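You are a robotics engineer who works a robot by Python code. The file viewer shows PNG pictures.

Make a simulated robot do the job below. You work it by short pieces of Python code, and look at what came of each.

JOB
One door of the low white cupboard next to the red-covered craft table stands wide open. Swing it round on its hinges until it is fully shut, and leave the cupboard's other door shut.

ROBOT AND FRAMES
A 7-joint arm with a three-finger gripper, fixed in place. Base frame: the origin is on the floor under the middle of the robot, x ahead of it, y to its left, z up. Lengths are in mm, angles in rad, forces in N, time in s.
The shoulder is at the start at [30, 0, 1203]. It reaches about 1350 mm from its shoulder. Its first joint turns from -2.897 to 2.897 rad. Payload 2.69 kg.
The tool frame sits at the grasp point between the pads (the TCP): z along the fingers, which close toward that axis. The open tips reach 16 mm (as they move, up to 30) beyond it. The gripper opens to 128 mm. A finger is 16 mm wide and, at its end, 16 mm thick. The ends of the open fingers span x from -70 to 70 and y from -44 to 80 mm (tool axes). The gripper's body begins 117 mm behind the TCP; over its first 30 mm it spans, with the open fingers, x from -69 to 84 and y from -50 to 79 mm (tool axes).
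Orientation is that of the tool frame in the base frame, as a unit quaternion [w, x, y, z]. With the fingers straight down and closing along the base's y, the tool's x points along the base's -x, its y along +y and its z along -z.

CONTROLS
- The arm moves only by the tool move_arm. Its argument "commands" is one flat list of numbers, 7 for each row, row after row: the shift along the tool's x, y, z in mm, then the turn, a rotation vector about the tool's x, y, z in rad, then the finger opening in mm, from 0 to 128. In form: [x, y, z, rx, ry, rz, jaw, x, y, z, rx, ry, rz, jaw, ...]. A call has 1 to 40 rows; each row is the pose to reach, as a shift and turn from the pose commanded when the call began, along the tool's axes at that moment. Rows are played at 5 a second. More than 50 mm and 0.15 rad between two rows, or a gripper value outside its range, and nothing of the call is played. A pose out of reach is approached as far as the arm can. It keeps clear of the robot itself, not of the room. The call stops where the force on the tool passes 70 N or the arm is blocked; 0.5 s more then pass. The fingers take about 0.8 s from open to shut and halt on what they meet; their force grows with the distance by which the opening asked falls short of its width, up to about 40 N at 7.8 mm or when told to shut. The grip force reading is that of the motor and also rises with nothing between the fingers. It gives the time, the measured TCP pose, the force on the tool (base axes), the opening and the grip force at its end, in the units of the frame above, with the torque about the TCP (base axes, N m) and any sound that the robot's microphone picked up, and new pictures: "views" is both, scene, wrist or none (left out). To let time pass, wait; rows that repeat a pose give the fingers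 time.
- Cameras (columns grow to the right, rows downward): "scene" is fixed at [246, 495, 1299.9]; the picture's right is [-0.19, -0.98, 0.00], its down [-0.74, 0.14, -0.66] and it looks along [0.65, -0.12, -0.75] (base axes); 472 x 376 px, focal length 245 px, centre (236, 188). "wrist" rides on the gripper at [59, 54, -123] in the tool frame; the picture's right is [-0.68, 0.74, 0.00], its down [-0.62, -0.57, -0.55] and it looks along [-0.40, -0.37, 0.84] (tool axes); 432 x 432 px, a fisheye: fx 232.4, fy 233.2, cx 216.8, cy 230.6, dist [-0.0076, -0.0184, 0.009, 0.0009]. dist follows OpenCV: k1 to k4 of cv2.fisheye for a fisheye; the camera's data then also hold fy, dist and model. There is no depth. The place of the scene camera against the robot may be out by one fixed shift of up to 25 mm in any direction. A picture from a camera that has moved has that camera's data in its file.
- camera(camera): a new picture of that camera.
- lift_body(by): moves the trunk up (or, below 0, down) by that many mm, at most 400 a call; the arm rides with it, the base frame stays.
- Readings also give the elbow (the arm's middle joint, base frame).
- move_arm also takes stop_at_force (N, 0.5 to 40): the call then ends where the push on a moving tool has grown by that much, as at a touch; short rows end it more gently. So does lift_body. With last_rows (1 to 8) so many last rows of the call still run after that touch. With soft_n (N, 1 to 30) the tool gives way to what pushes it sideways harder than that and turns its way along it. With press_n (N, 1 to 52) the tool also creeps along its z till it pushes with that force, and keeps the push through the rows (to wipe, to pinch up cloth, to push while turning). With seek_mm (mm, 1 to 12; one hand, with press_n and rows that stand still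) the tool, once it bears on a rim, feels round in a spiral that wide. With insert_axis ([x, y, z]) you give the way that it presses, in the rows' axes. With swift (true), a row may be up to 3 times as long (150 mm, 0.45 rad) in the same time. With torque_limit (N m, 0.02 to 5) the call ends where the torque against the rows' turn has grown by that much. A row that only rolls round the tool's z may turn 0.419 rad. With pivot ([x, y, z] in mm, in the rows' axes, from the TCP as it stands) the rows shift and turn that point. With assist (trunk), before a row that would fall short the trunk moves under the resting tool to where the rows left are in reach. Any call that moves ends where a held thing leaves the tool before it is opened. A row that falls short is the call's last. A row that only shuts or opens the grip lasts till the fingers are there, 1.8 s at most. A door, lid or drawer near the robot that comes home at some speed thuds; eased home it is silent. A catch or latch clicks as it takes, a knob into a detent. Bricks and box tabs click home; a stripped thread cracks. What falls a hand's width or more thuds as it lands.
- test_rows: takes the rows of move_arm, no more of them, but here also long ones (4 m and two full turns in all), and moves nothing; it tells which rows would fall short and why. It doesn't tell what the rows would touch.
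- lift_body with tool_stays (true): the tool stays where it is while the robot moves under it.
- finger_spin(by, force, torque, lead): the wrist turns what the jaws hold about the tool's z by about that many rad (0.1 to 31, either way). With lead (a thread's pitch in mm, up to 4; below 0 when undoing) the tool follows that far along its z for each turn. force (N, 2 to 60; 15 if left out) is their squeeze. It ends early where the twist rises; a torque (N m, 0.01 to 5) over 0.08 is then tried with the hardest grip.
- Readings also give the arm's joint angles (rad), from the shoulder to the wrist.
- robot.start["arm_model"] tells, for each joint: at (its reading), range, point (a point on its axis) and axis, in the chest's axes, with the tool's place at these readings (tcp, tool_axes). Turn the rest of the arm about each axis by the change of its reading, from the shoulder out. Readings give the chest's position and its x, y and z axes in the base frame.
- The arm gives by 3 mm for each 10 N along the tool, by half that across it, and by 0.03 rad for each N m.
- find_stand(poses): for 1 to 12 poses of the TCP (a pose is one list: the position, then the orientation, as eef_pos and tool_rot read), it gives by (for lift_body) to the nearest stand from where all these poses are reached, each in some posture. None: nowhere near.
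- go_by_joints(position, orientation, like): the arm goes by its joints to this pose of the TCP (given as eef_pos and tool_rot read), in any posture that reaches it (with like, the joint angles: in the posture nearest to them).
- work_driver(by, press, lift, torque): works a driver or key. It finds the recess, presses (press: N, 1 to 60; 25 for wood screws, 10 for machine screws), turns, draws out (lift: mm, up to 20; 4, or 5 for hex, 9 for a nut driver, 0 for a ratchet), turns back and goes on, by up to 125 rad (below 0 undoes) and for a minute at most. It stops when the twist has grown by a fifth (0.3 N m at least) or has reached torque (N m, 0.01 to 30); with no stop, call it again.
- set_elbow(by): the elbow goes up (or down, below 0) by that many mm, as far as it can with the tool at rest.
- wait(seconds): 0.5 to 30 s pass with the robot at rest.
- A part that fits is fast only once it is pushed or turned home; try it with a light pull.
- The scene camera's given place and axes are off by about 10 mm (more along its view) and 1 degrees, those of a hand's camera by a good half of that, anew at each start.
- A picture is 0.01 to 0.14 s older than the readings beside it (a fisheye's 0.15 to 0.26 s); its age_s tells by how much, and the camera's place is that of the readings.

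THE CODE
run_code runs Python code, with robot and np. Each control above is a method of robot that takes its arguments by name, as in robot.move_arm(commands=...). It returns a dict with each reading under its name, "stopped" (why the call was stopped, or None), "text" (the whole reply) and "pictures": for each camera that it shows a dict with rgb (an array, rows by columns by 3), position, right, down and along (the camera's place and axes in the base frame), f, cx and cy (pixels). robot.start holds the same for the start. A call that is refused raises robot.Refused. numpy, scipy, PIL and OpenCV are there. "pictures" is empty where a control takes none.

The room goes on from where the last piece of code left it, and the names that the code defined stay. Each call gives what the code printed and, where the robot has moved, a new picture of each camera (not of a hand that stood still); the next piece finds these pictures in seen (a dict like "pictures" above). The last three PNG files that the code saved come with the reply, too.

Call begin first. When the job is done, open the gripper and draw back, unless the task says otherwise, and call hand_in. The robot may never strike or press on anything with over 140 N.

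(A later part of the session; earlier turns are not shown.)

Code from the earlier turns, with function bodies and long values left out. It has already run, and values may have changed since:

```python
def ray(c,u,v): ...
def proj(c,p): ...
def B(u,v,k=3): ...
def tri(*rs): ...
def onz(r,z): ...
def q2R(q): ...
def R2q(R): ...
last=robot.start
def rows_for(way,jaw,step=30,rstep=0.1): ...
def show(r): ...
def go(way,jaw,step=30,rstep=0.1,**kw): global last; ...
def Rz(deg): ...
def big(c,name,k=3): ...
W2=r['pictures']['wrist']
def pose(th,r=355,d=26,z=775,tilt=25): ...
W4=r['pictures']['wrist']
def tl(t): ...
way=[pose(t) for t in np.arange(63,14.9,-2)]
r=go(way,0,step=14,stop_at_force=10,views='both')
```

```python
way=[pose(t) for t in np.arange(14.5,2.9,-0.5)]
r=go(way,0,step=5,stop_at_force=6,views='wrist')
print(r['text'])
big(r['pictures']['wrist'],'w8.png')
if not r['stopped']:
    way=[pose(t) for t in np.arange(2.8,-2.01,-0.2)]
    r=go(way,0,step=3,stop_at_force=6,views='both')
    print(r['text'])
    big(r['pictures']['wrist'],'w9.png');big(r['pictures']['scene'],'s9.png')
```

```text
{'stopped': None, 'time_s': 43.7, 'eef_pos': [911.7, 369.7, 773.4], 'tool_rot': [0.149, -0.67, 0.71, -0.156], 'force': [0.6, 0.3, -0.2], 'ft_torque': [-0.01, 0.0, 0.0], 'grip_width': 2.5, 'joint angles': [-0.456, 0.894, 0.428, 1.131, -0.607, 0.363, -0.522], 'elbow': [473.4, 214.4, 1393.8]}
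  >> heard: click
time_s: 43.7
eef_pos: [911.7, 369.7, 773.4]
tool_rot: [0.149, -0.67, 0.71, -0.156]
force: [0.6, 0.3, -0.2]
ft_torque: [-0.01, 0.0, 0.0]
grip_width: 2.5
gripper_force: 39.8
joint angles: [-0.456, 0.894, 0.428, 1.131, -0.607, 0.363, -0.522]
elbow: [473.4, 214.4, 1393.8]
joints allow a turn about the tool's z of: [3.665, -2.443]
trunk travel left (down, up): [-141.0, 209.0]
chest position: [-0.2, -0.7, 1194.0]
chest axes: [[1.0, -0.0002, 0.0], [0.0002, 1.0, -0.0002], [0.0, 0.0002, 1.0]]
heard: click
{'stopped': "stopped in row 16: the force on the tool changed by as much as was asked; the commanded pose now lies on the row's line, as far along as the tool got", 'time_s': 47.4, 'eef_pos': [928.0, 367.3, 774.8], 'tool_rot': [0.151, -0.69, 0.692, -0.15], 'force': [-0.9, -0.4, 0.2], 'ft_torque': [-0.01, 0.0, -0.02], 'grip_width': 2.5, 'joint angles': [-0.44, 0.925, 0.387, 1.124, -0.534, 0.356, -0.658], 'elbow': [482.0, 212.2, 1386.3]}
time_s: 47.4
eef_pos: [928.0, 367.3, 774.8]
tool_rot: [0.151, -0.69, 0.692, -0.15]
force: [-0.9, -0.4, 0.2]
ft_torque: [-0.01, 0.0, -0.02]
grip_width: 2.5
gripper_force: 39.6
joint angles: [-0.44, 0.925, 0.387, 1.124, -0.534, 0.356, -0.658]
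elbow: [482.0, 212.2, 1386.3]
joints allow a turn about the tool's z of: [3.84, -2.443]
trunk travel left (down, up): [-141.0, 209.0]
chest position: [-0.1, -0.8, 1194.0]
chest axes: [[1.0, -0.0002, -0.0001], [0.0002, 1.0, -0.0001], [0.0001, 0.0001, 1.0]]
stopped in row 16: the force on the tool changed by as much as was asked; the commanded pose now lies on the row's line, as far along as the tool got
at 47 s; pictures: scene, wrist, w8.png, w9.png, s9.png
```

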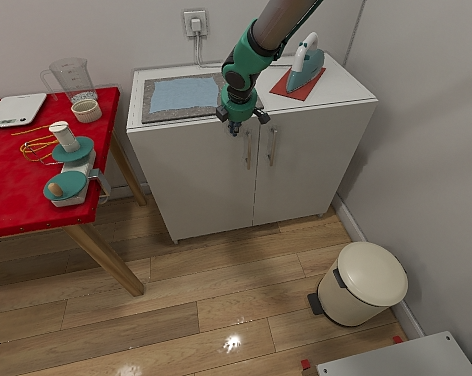

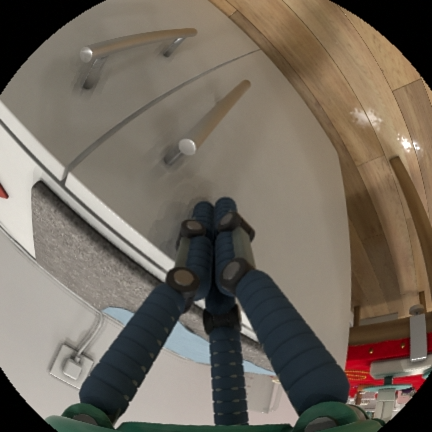

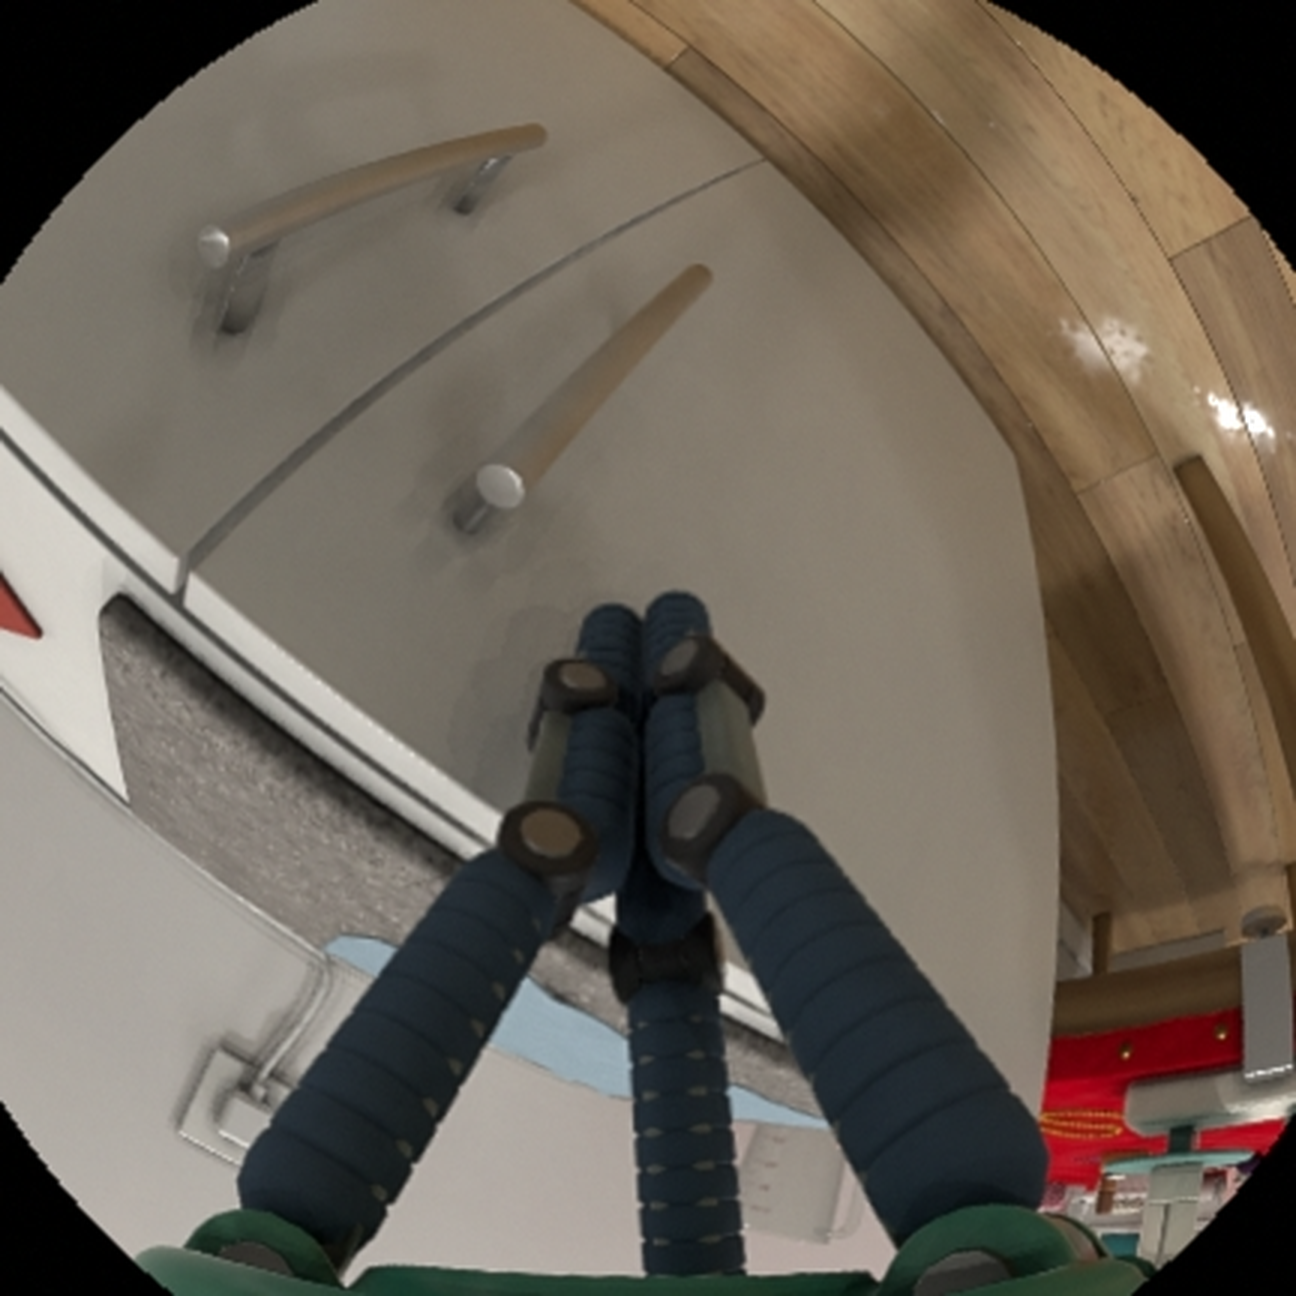

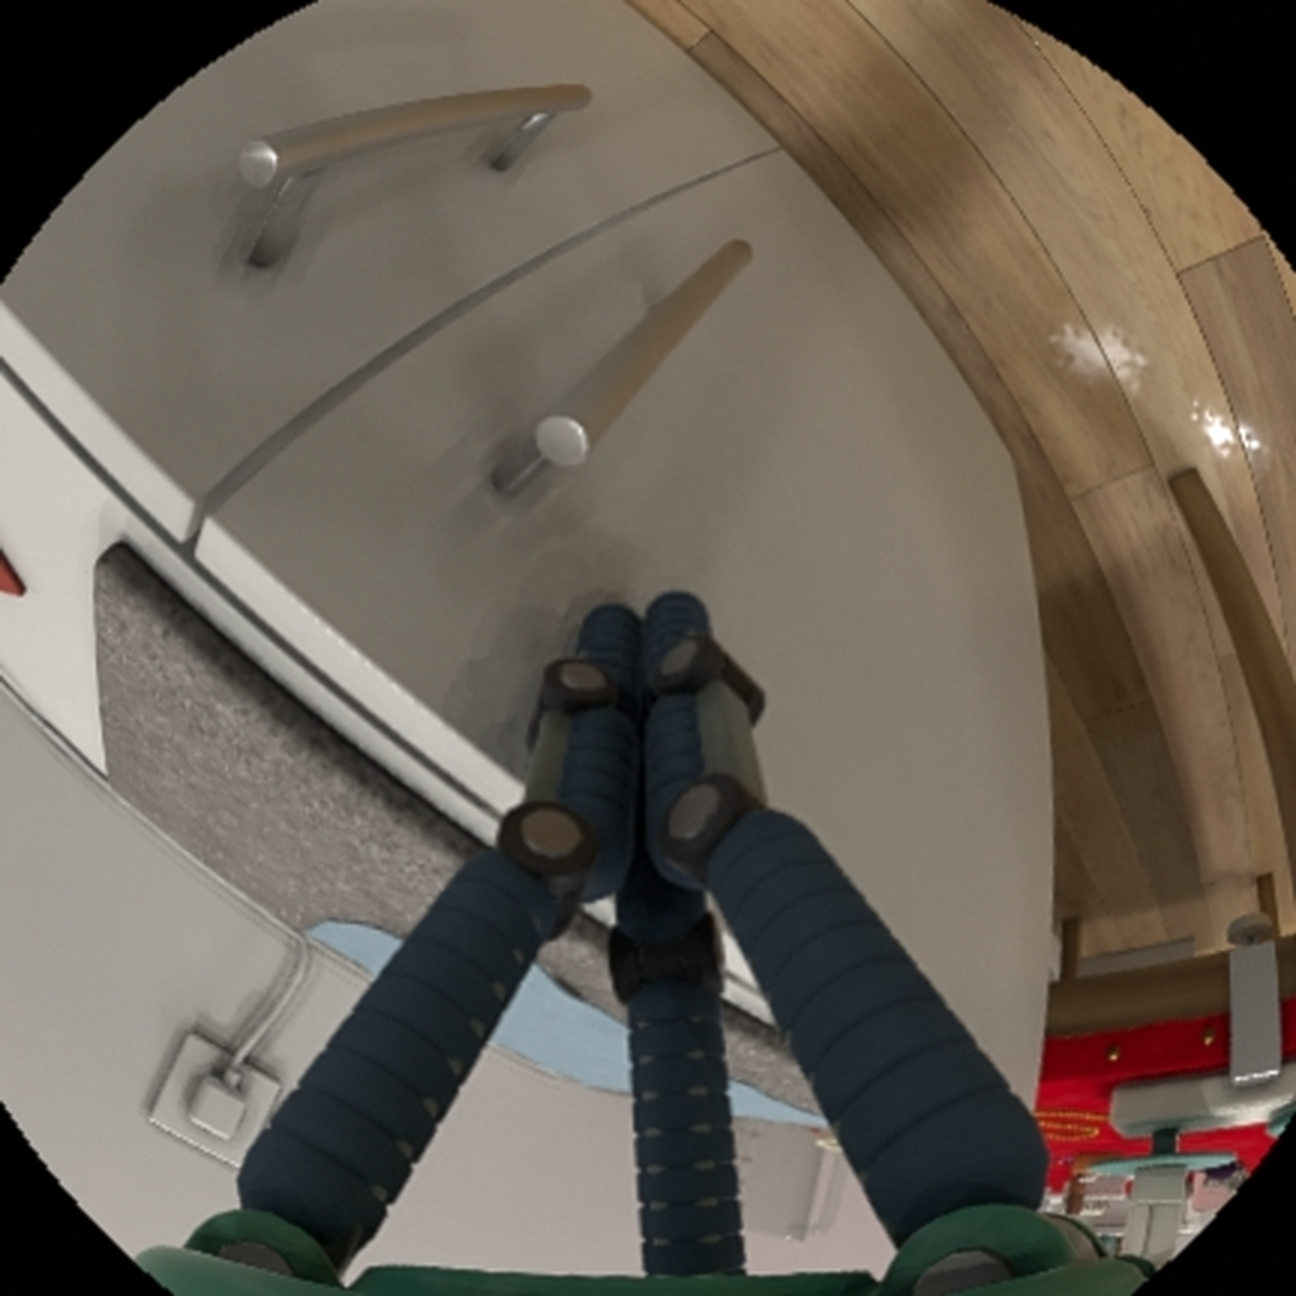

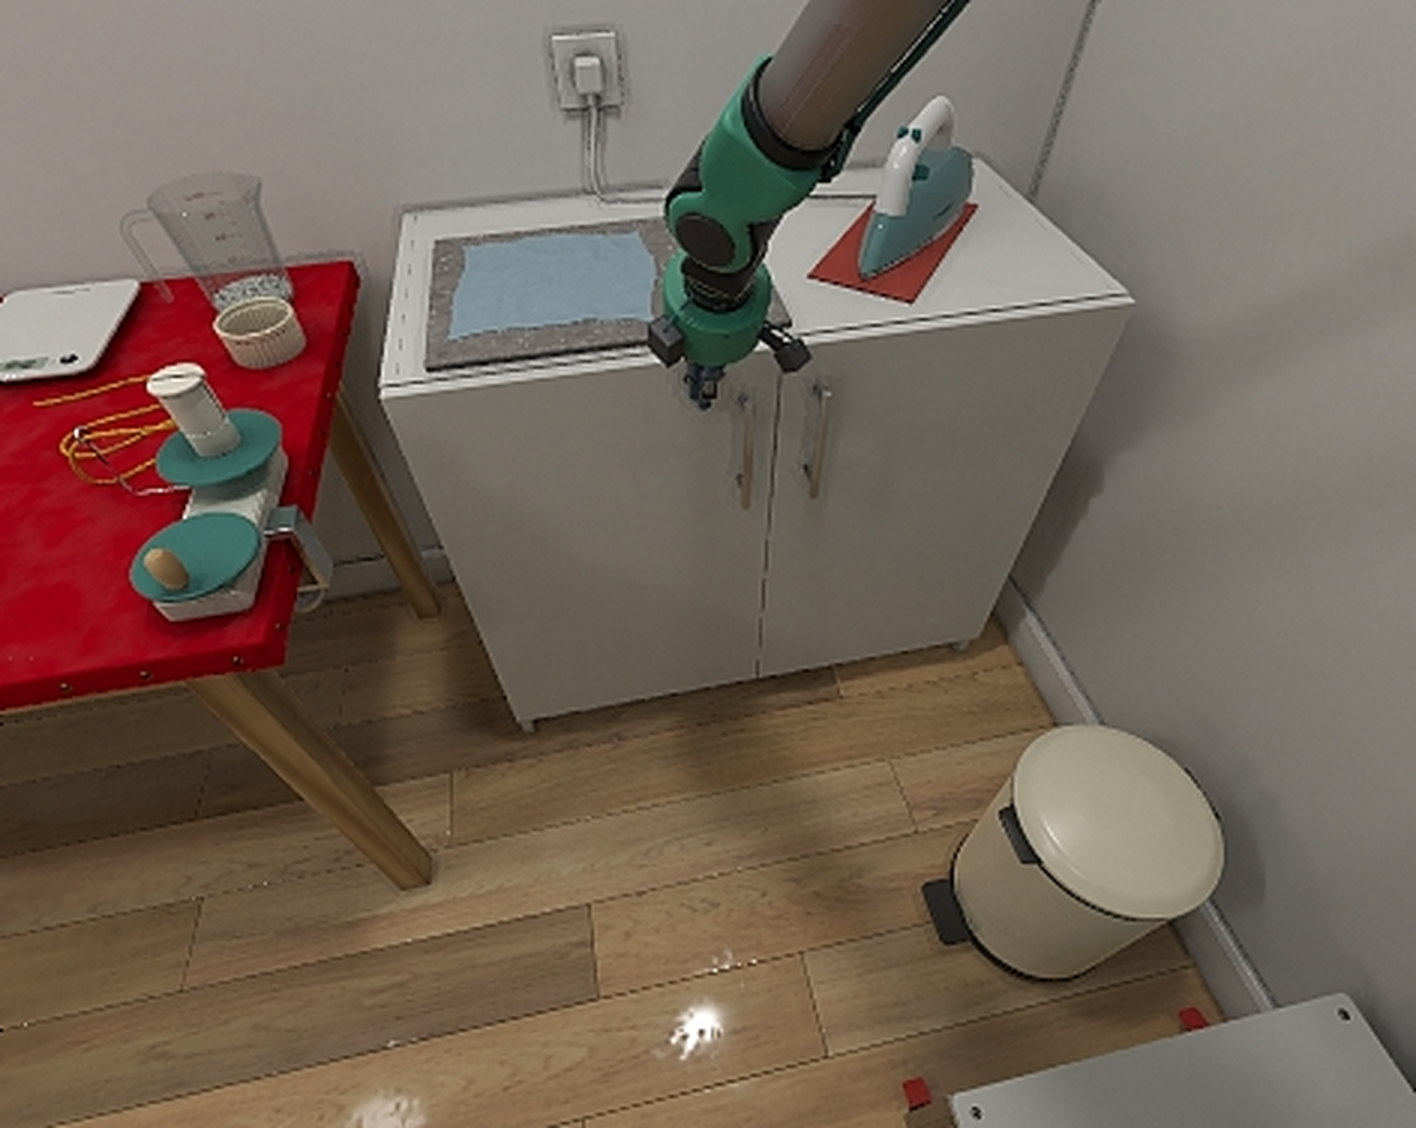

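```python
R=q2R(last['tool_rot'])
r=go([((860,367,790),R),((780,330,930),R)],0,step=20)
r=go([((760,200,960),R)],128,step=25)
last=robot.wait(seconds=3);show(last)
c=robot.camera(camera='scene')['pictures']['scene'];big(c,'s10.png')
c=robot.camera(camera='wrist')['pictures']['wrist'];big(c,'w10.png')
```

```text
{'stopped': None, 'time_s': 50.6, 'eef_pos': [780.8, 328.0, 929.6], 'tool_rot': [0.151, -0.69, 0.692, -0.15], 'force': [-0.4, 0.4, 0.2], 'ft_torque': [0.0, 0.0, 0.03], 'grip_width': 2.5, 'joint angles': [-0.478, 0.438, 0.534, 1.524, -0.656, 0.321, -0.497], 'elbow': [359.4, 169.8, 1561.2]}
{'stopped': None, 'time_s': 52.4, 'eef_pos': [760.3, 200.5, 959.5], 'tool_rot': [-0.154, 0.692, -0.688, 0.152], 'force': [0.9, -0.1, -0.5], 'ft_torque': [0.06, 0.0, -0.02], 'grip_width': 127.3, 'joint angles': [-0.314, 0.314, 0.518, 1.709, -0.618, 0.22, -0.682], 'elbow': [333.2, 98.9, 1606.9]}
{'stopped': None, 'time_s': 55.4, 'eef_pos': [760.4, 200.8, 959.3], 'tool_rot': [-0.154, 0.692, -0.688, 0.152], 'force': [0.5, -0.5, -0.5], 'ft_torque': [0.0, -0.01, -0.02], 'grip_width': 127.3, 'joint angles': [-0.314, 0.314, 0.52, 1.709, -0.62, 0.222, -0.681], 'elbow': [333.2, 98.9, 1606.9]}
at 55 s; pictures: scene, wrist, s10.png, w10.png
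```

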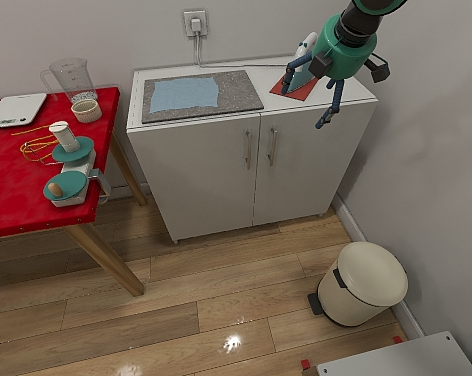

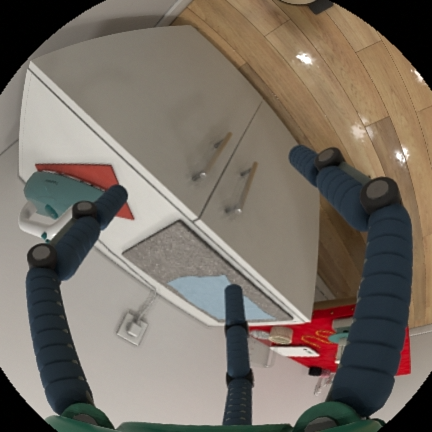

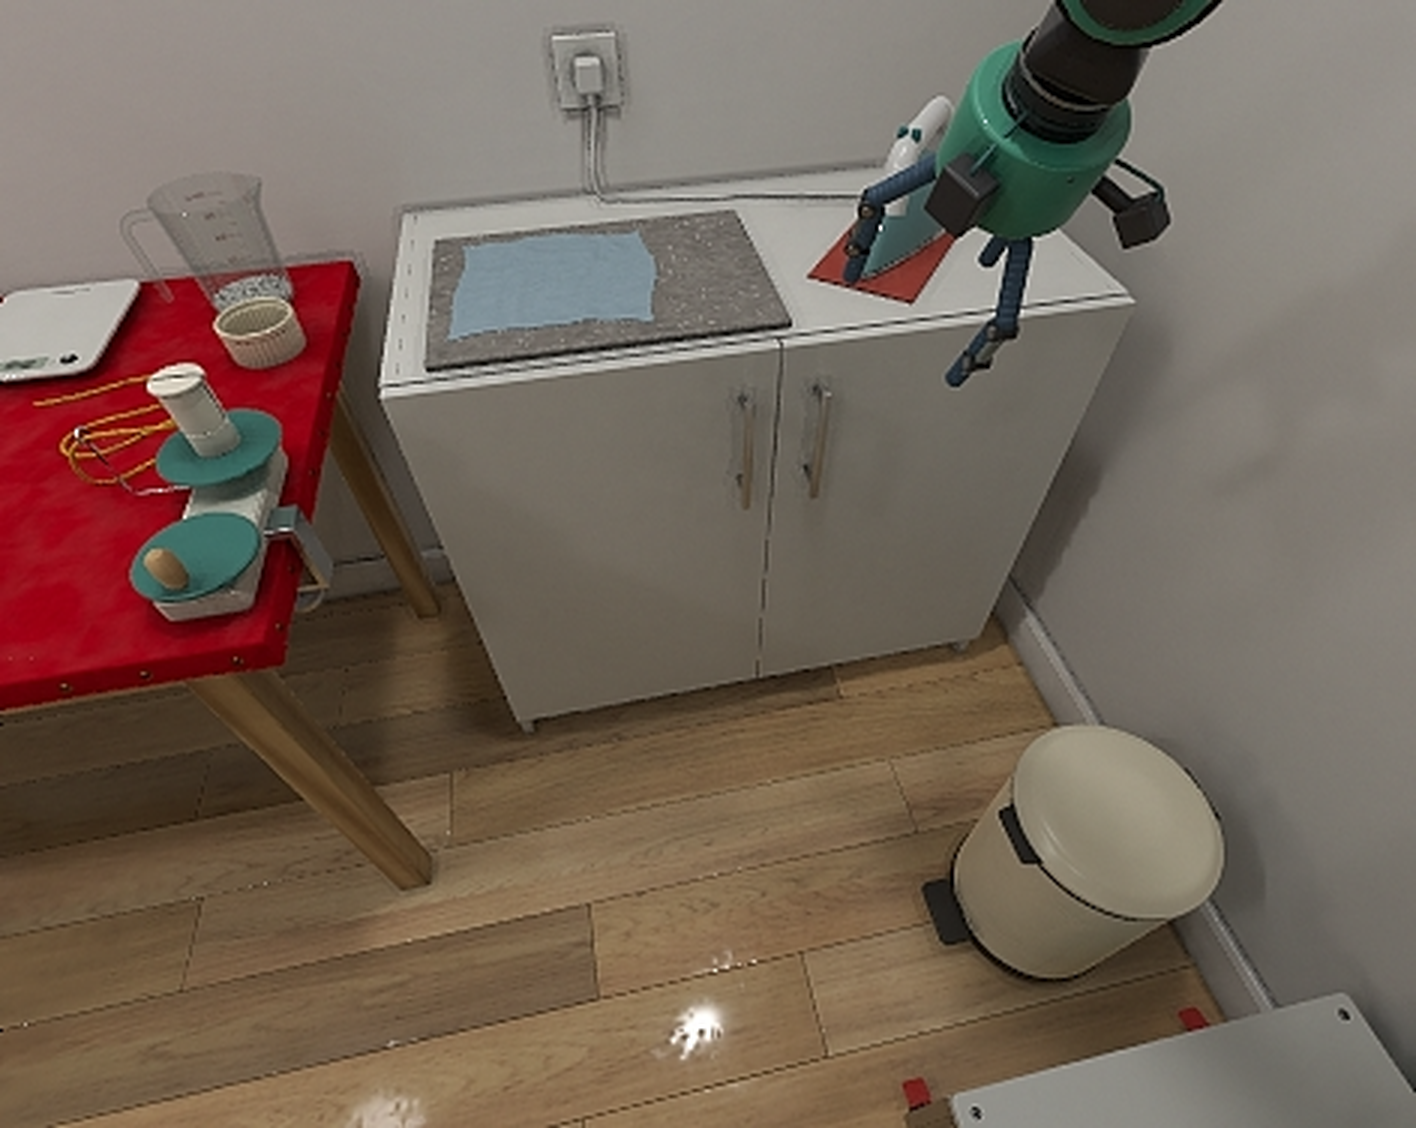

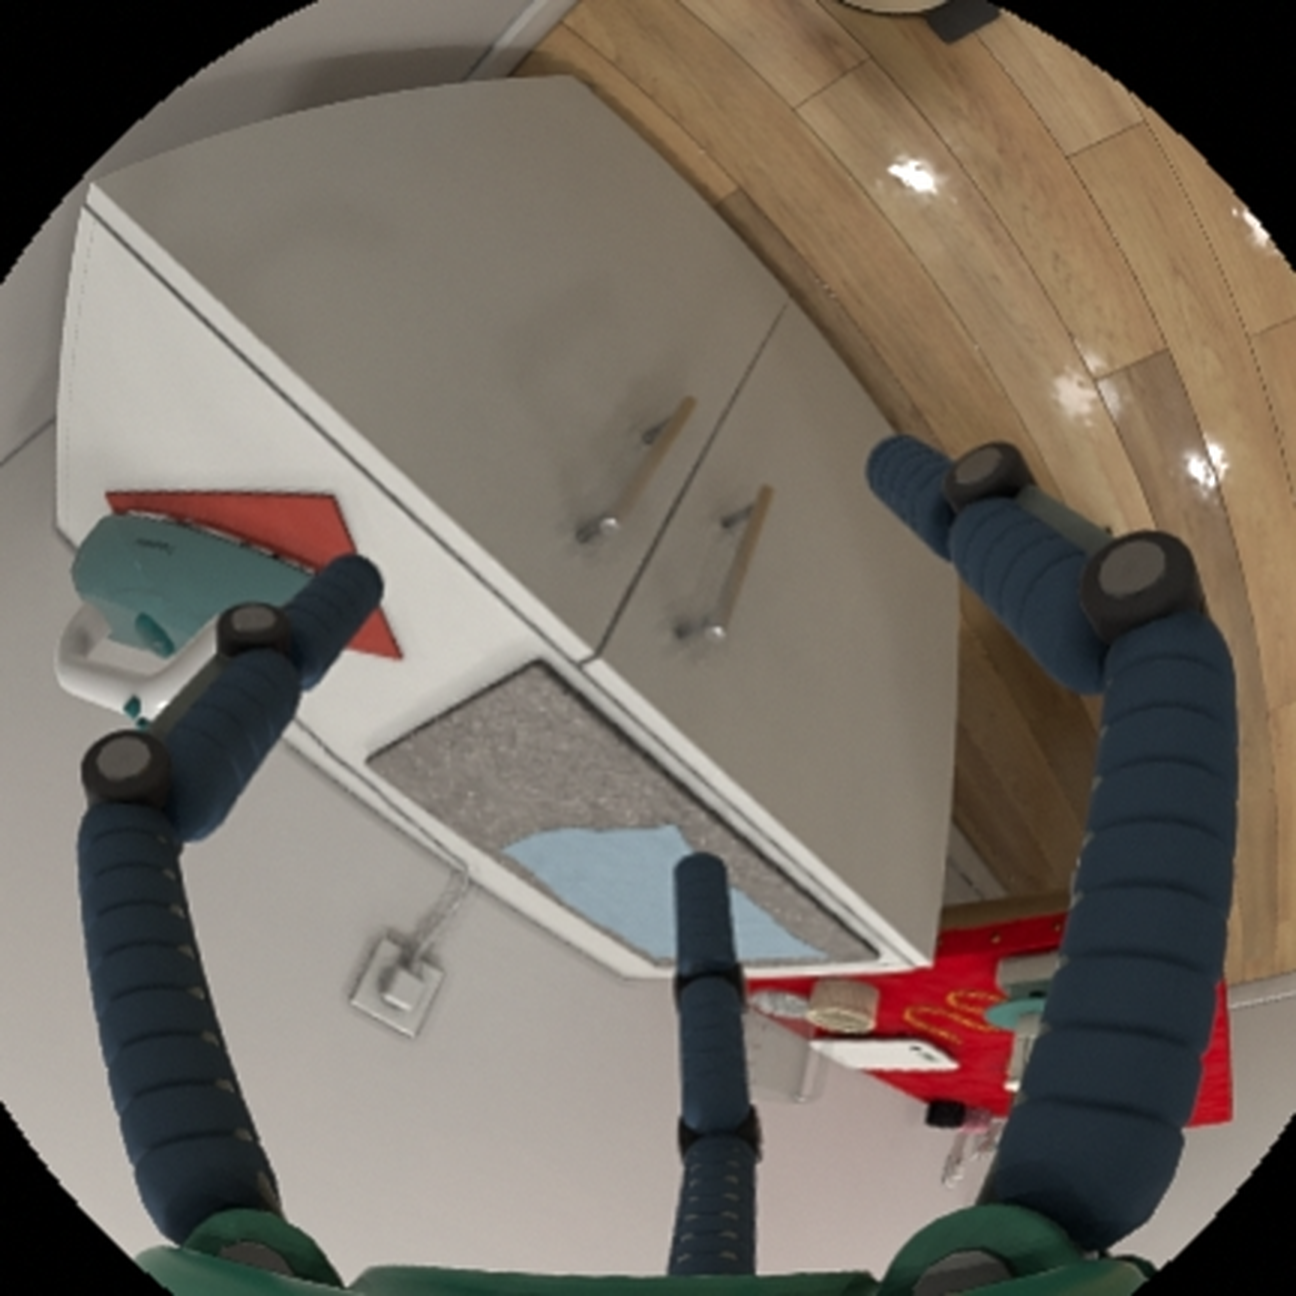

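Request:
hand_in()

```text
Handed in.
```

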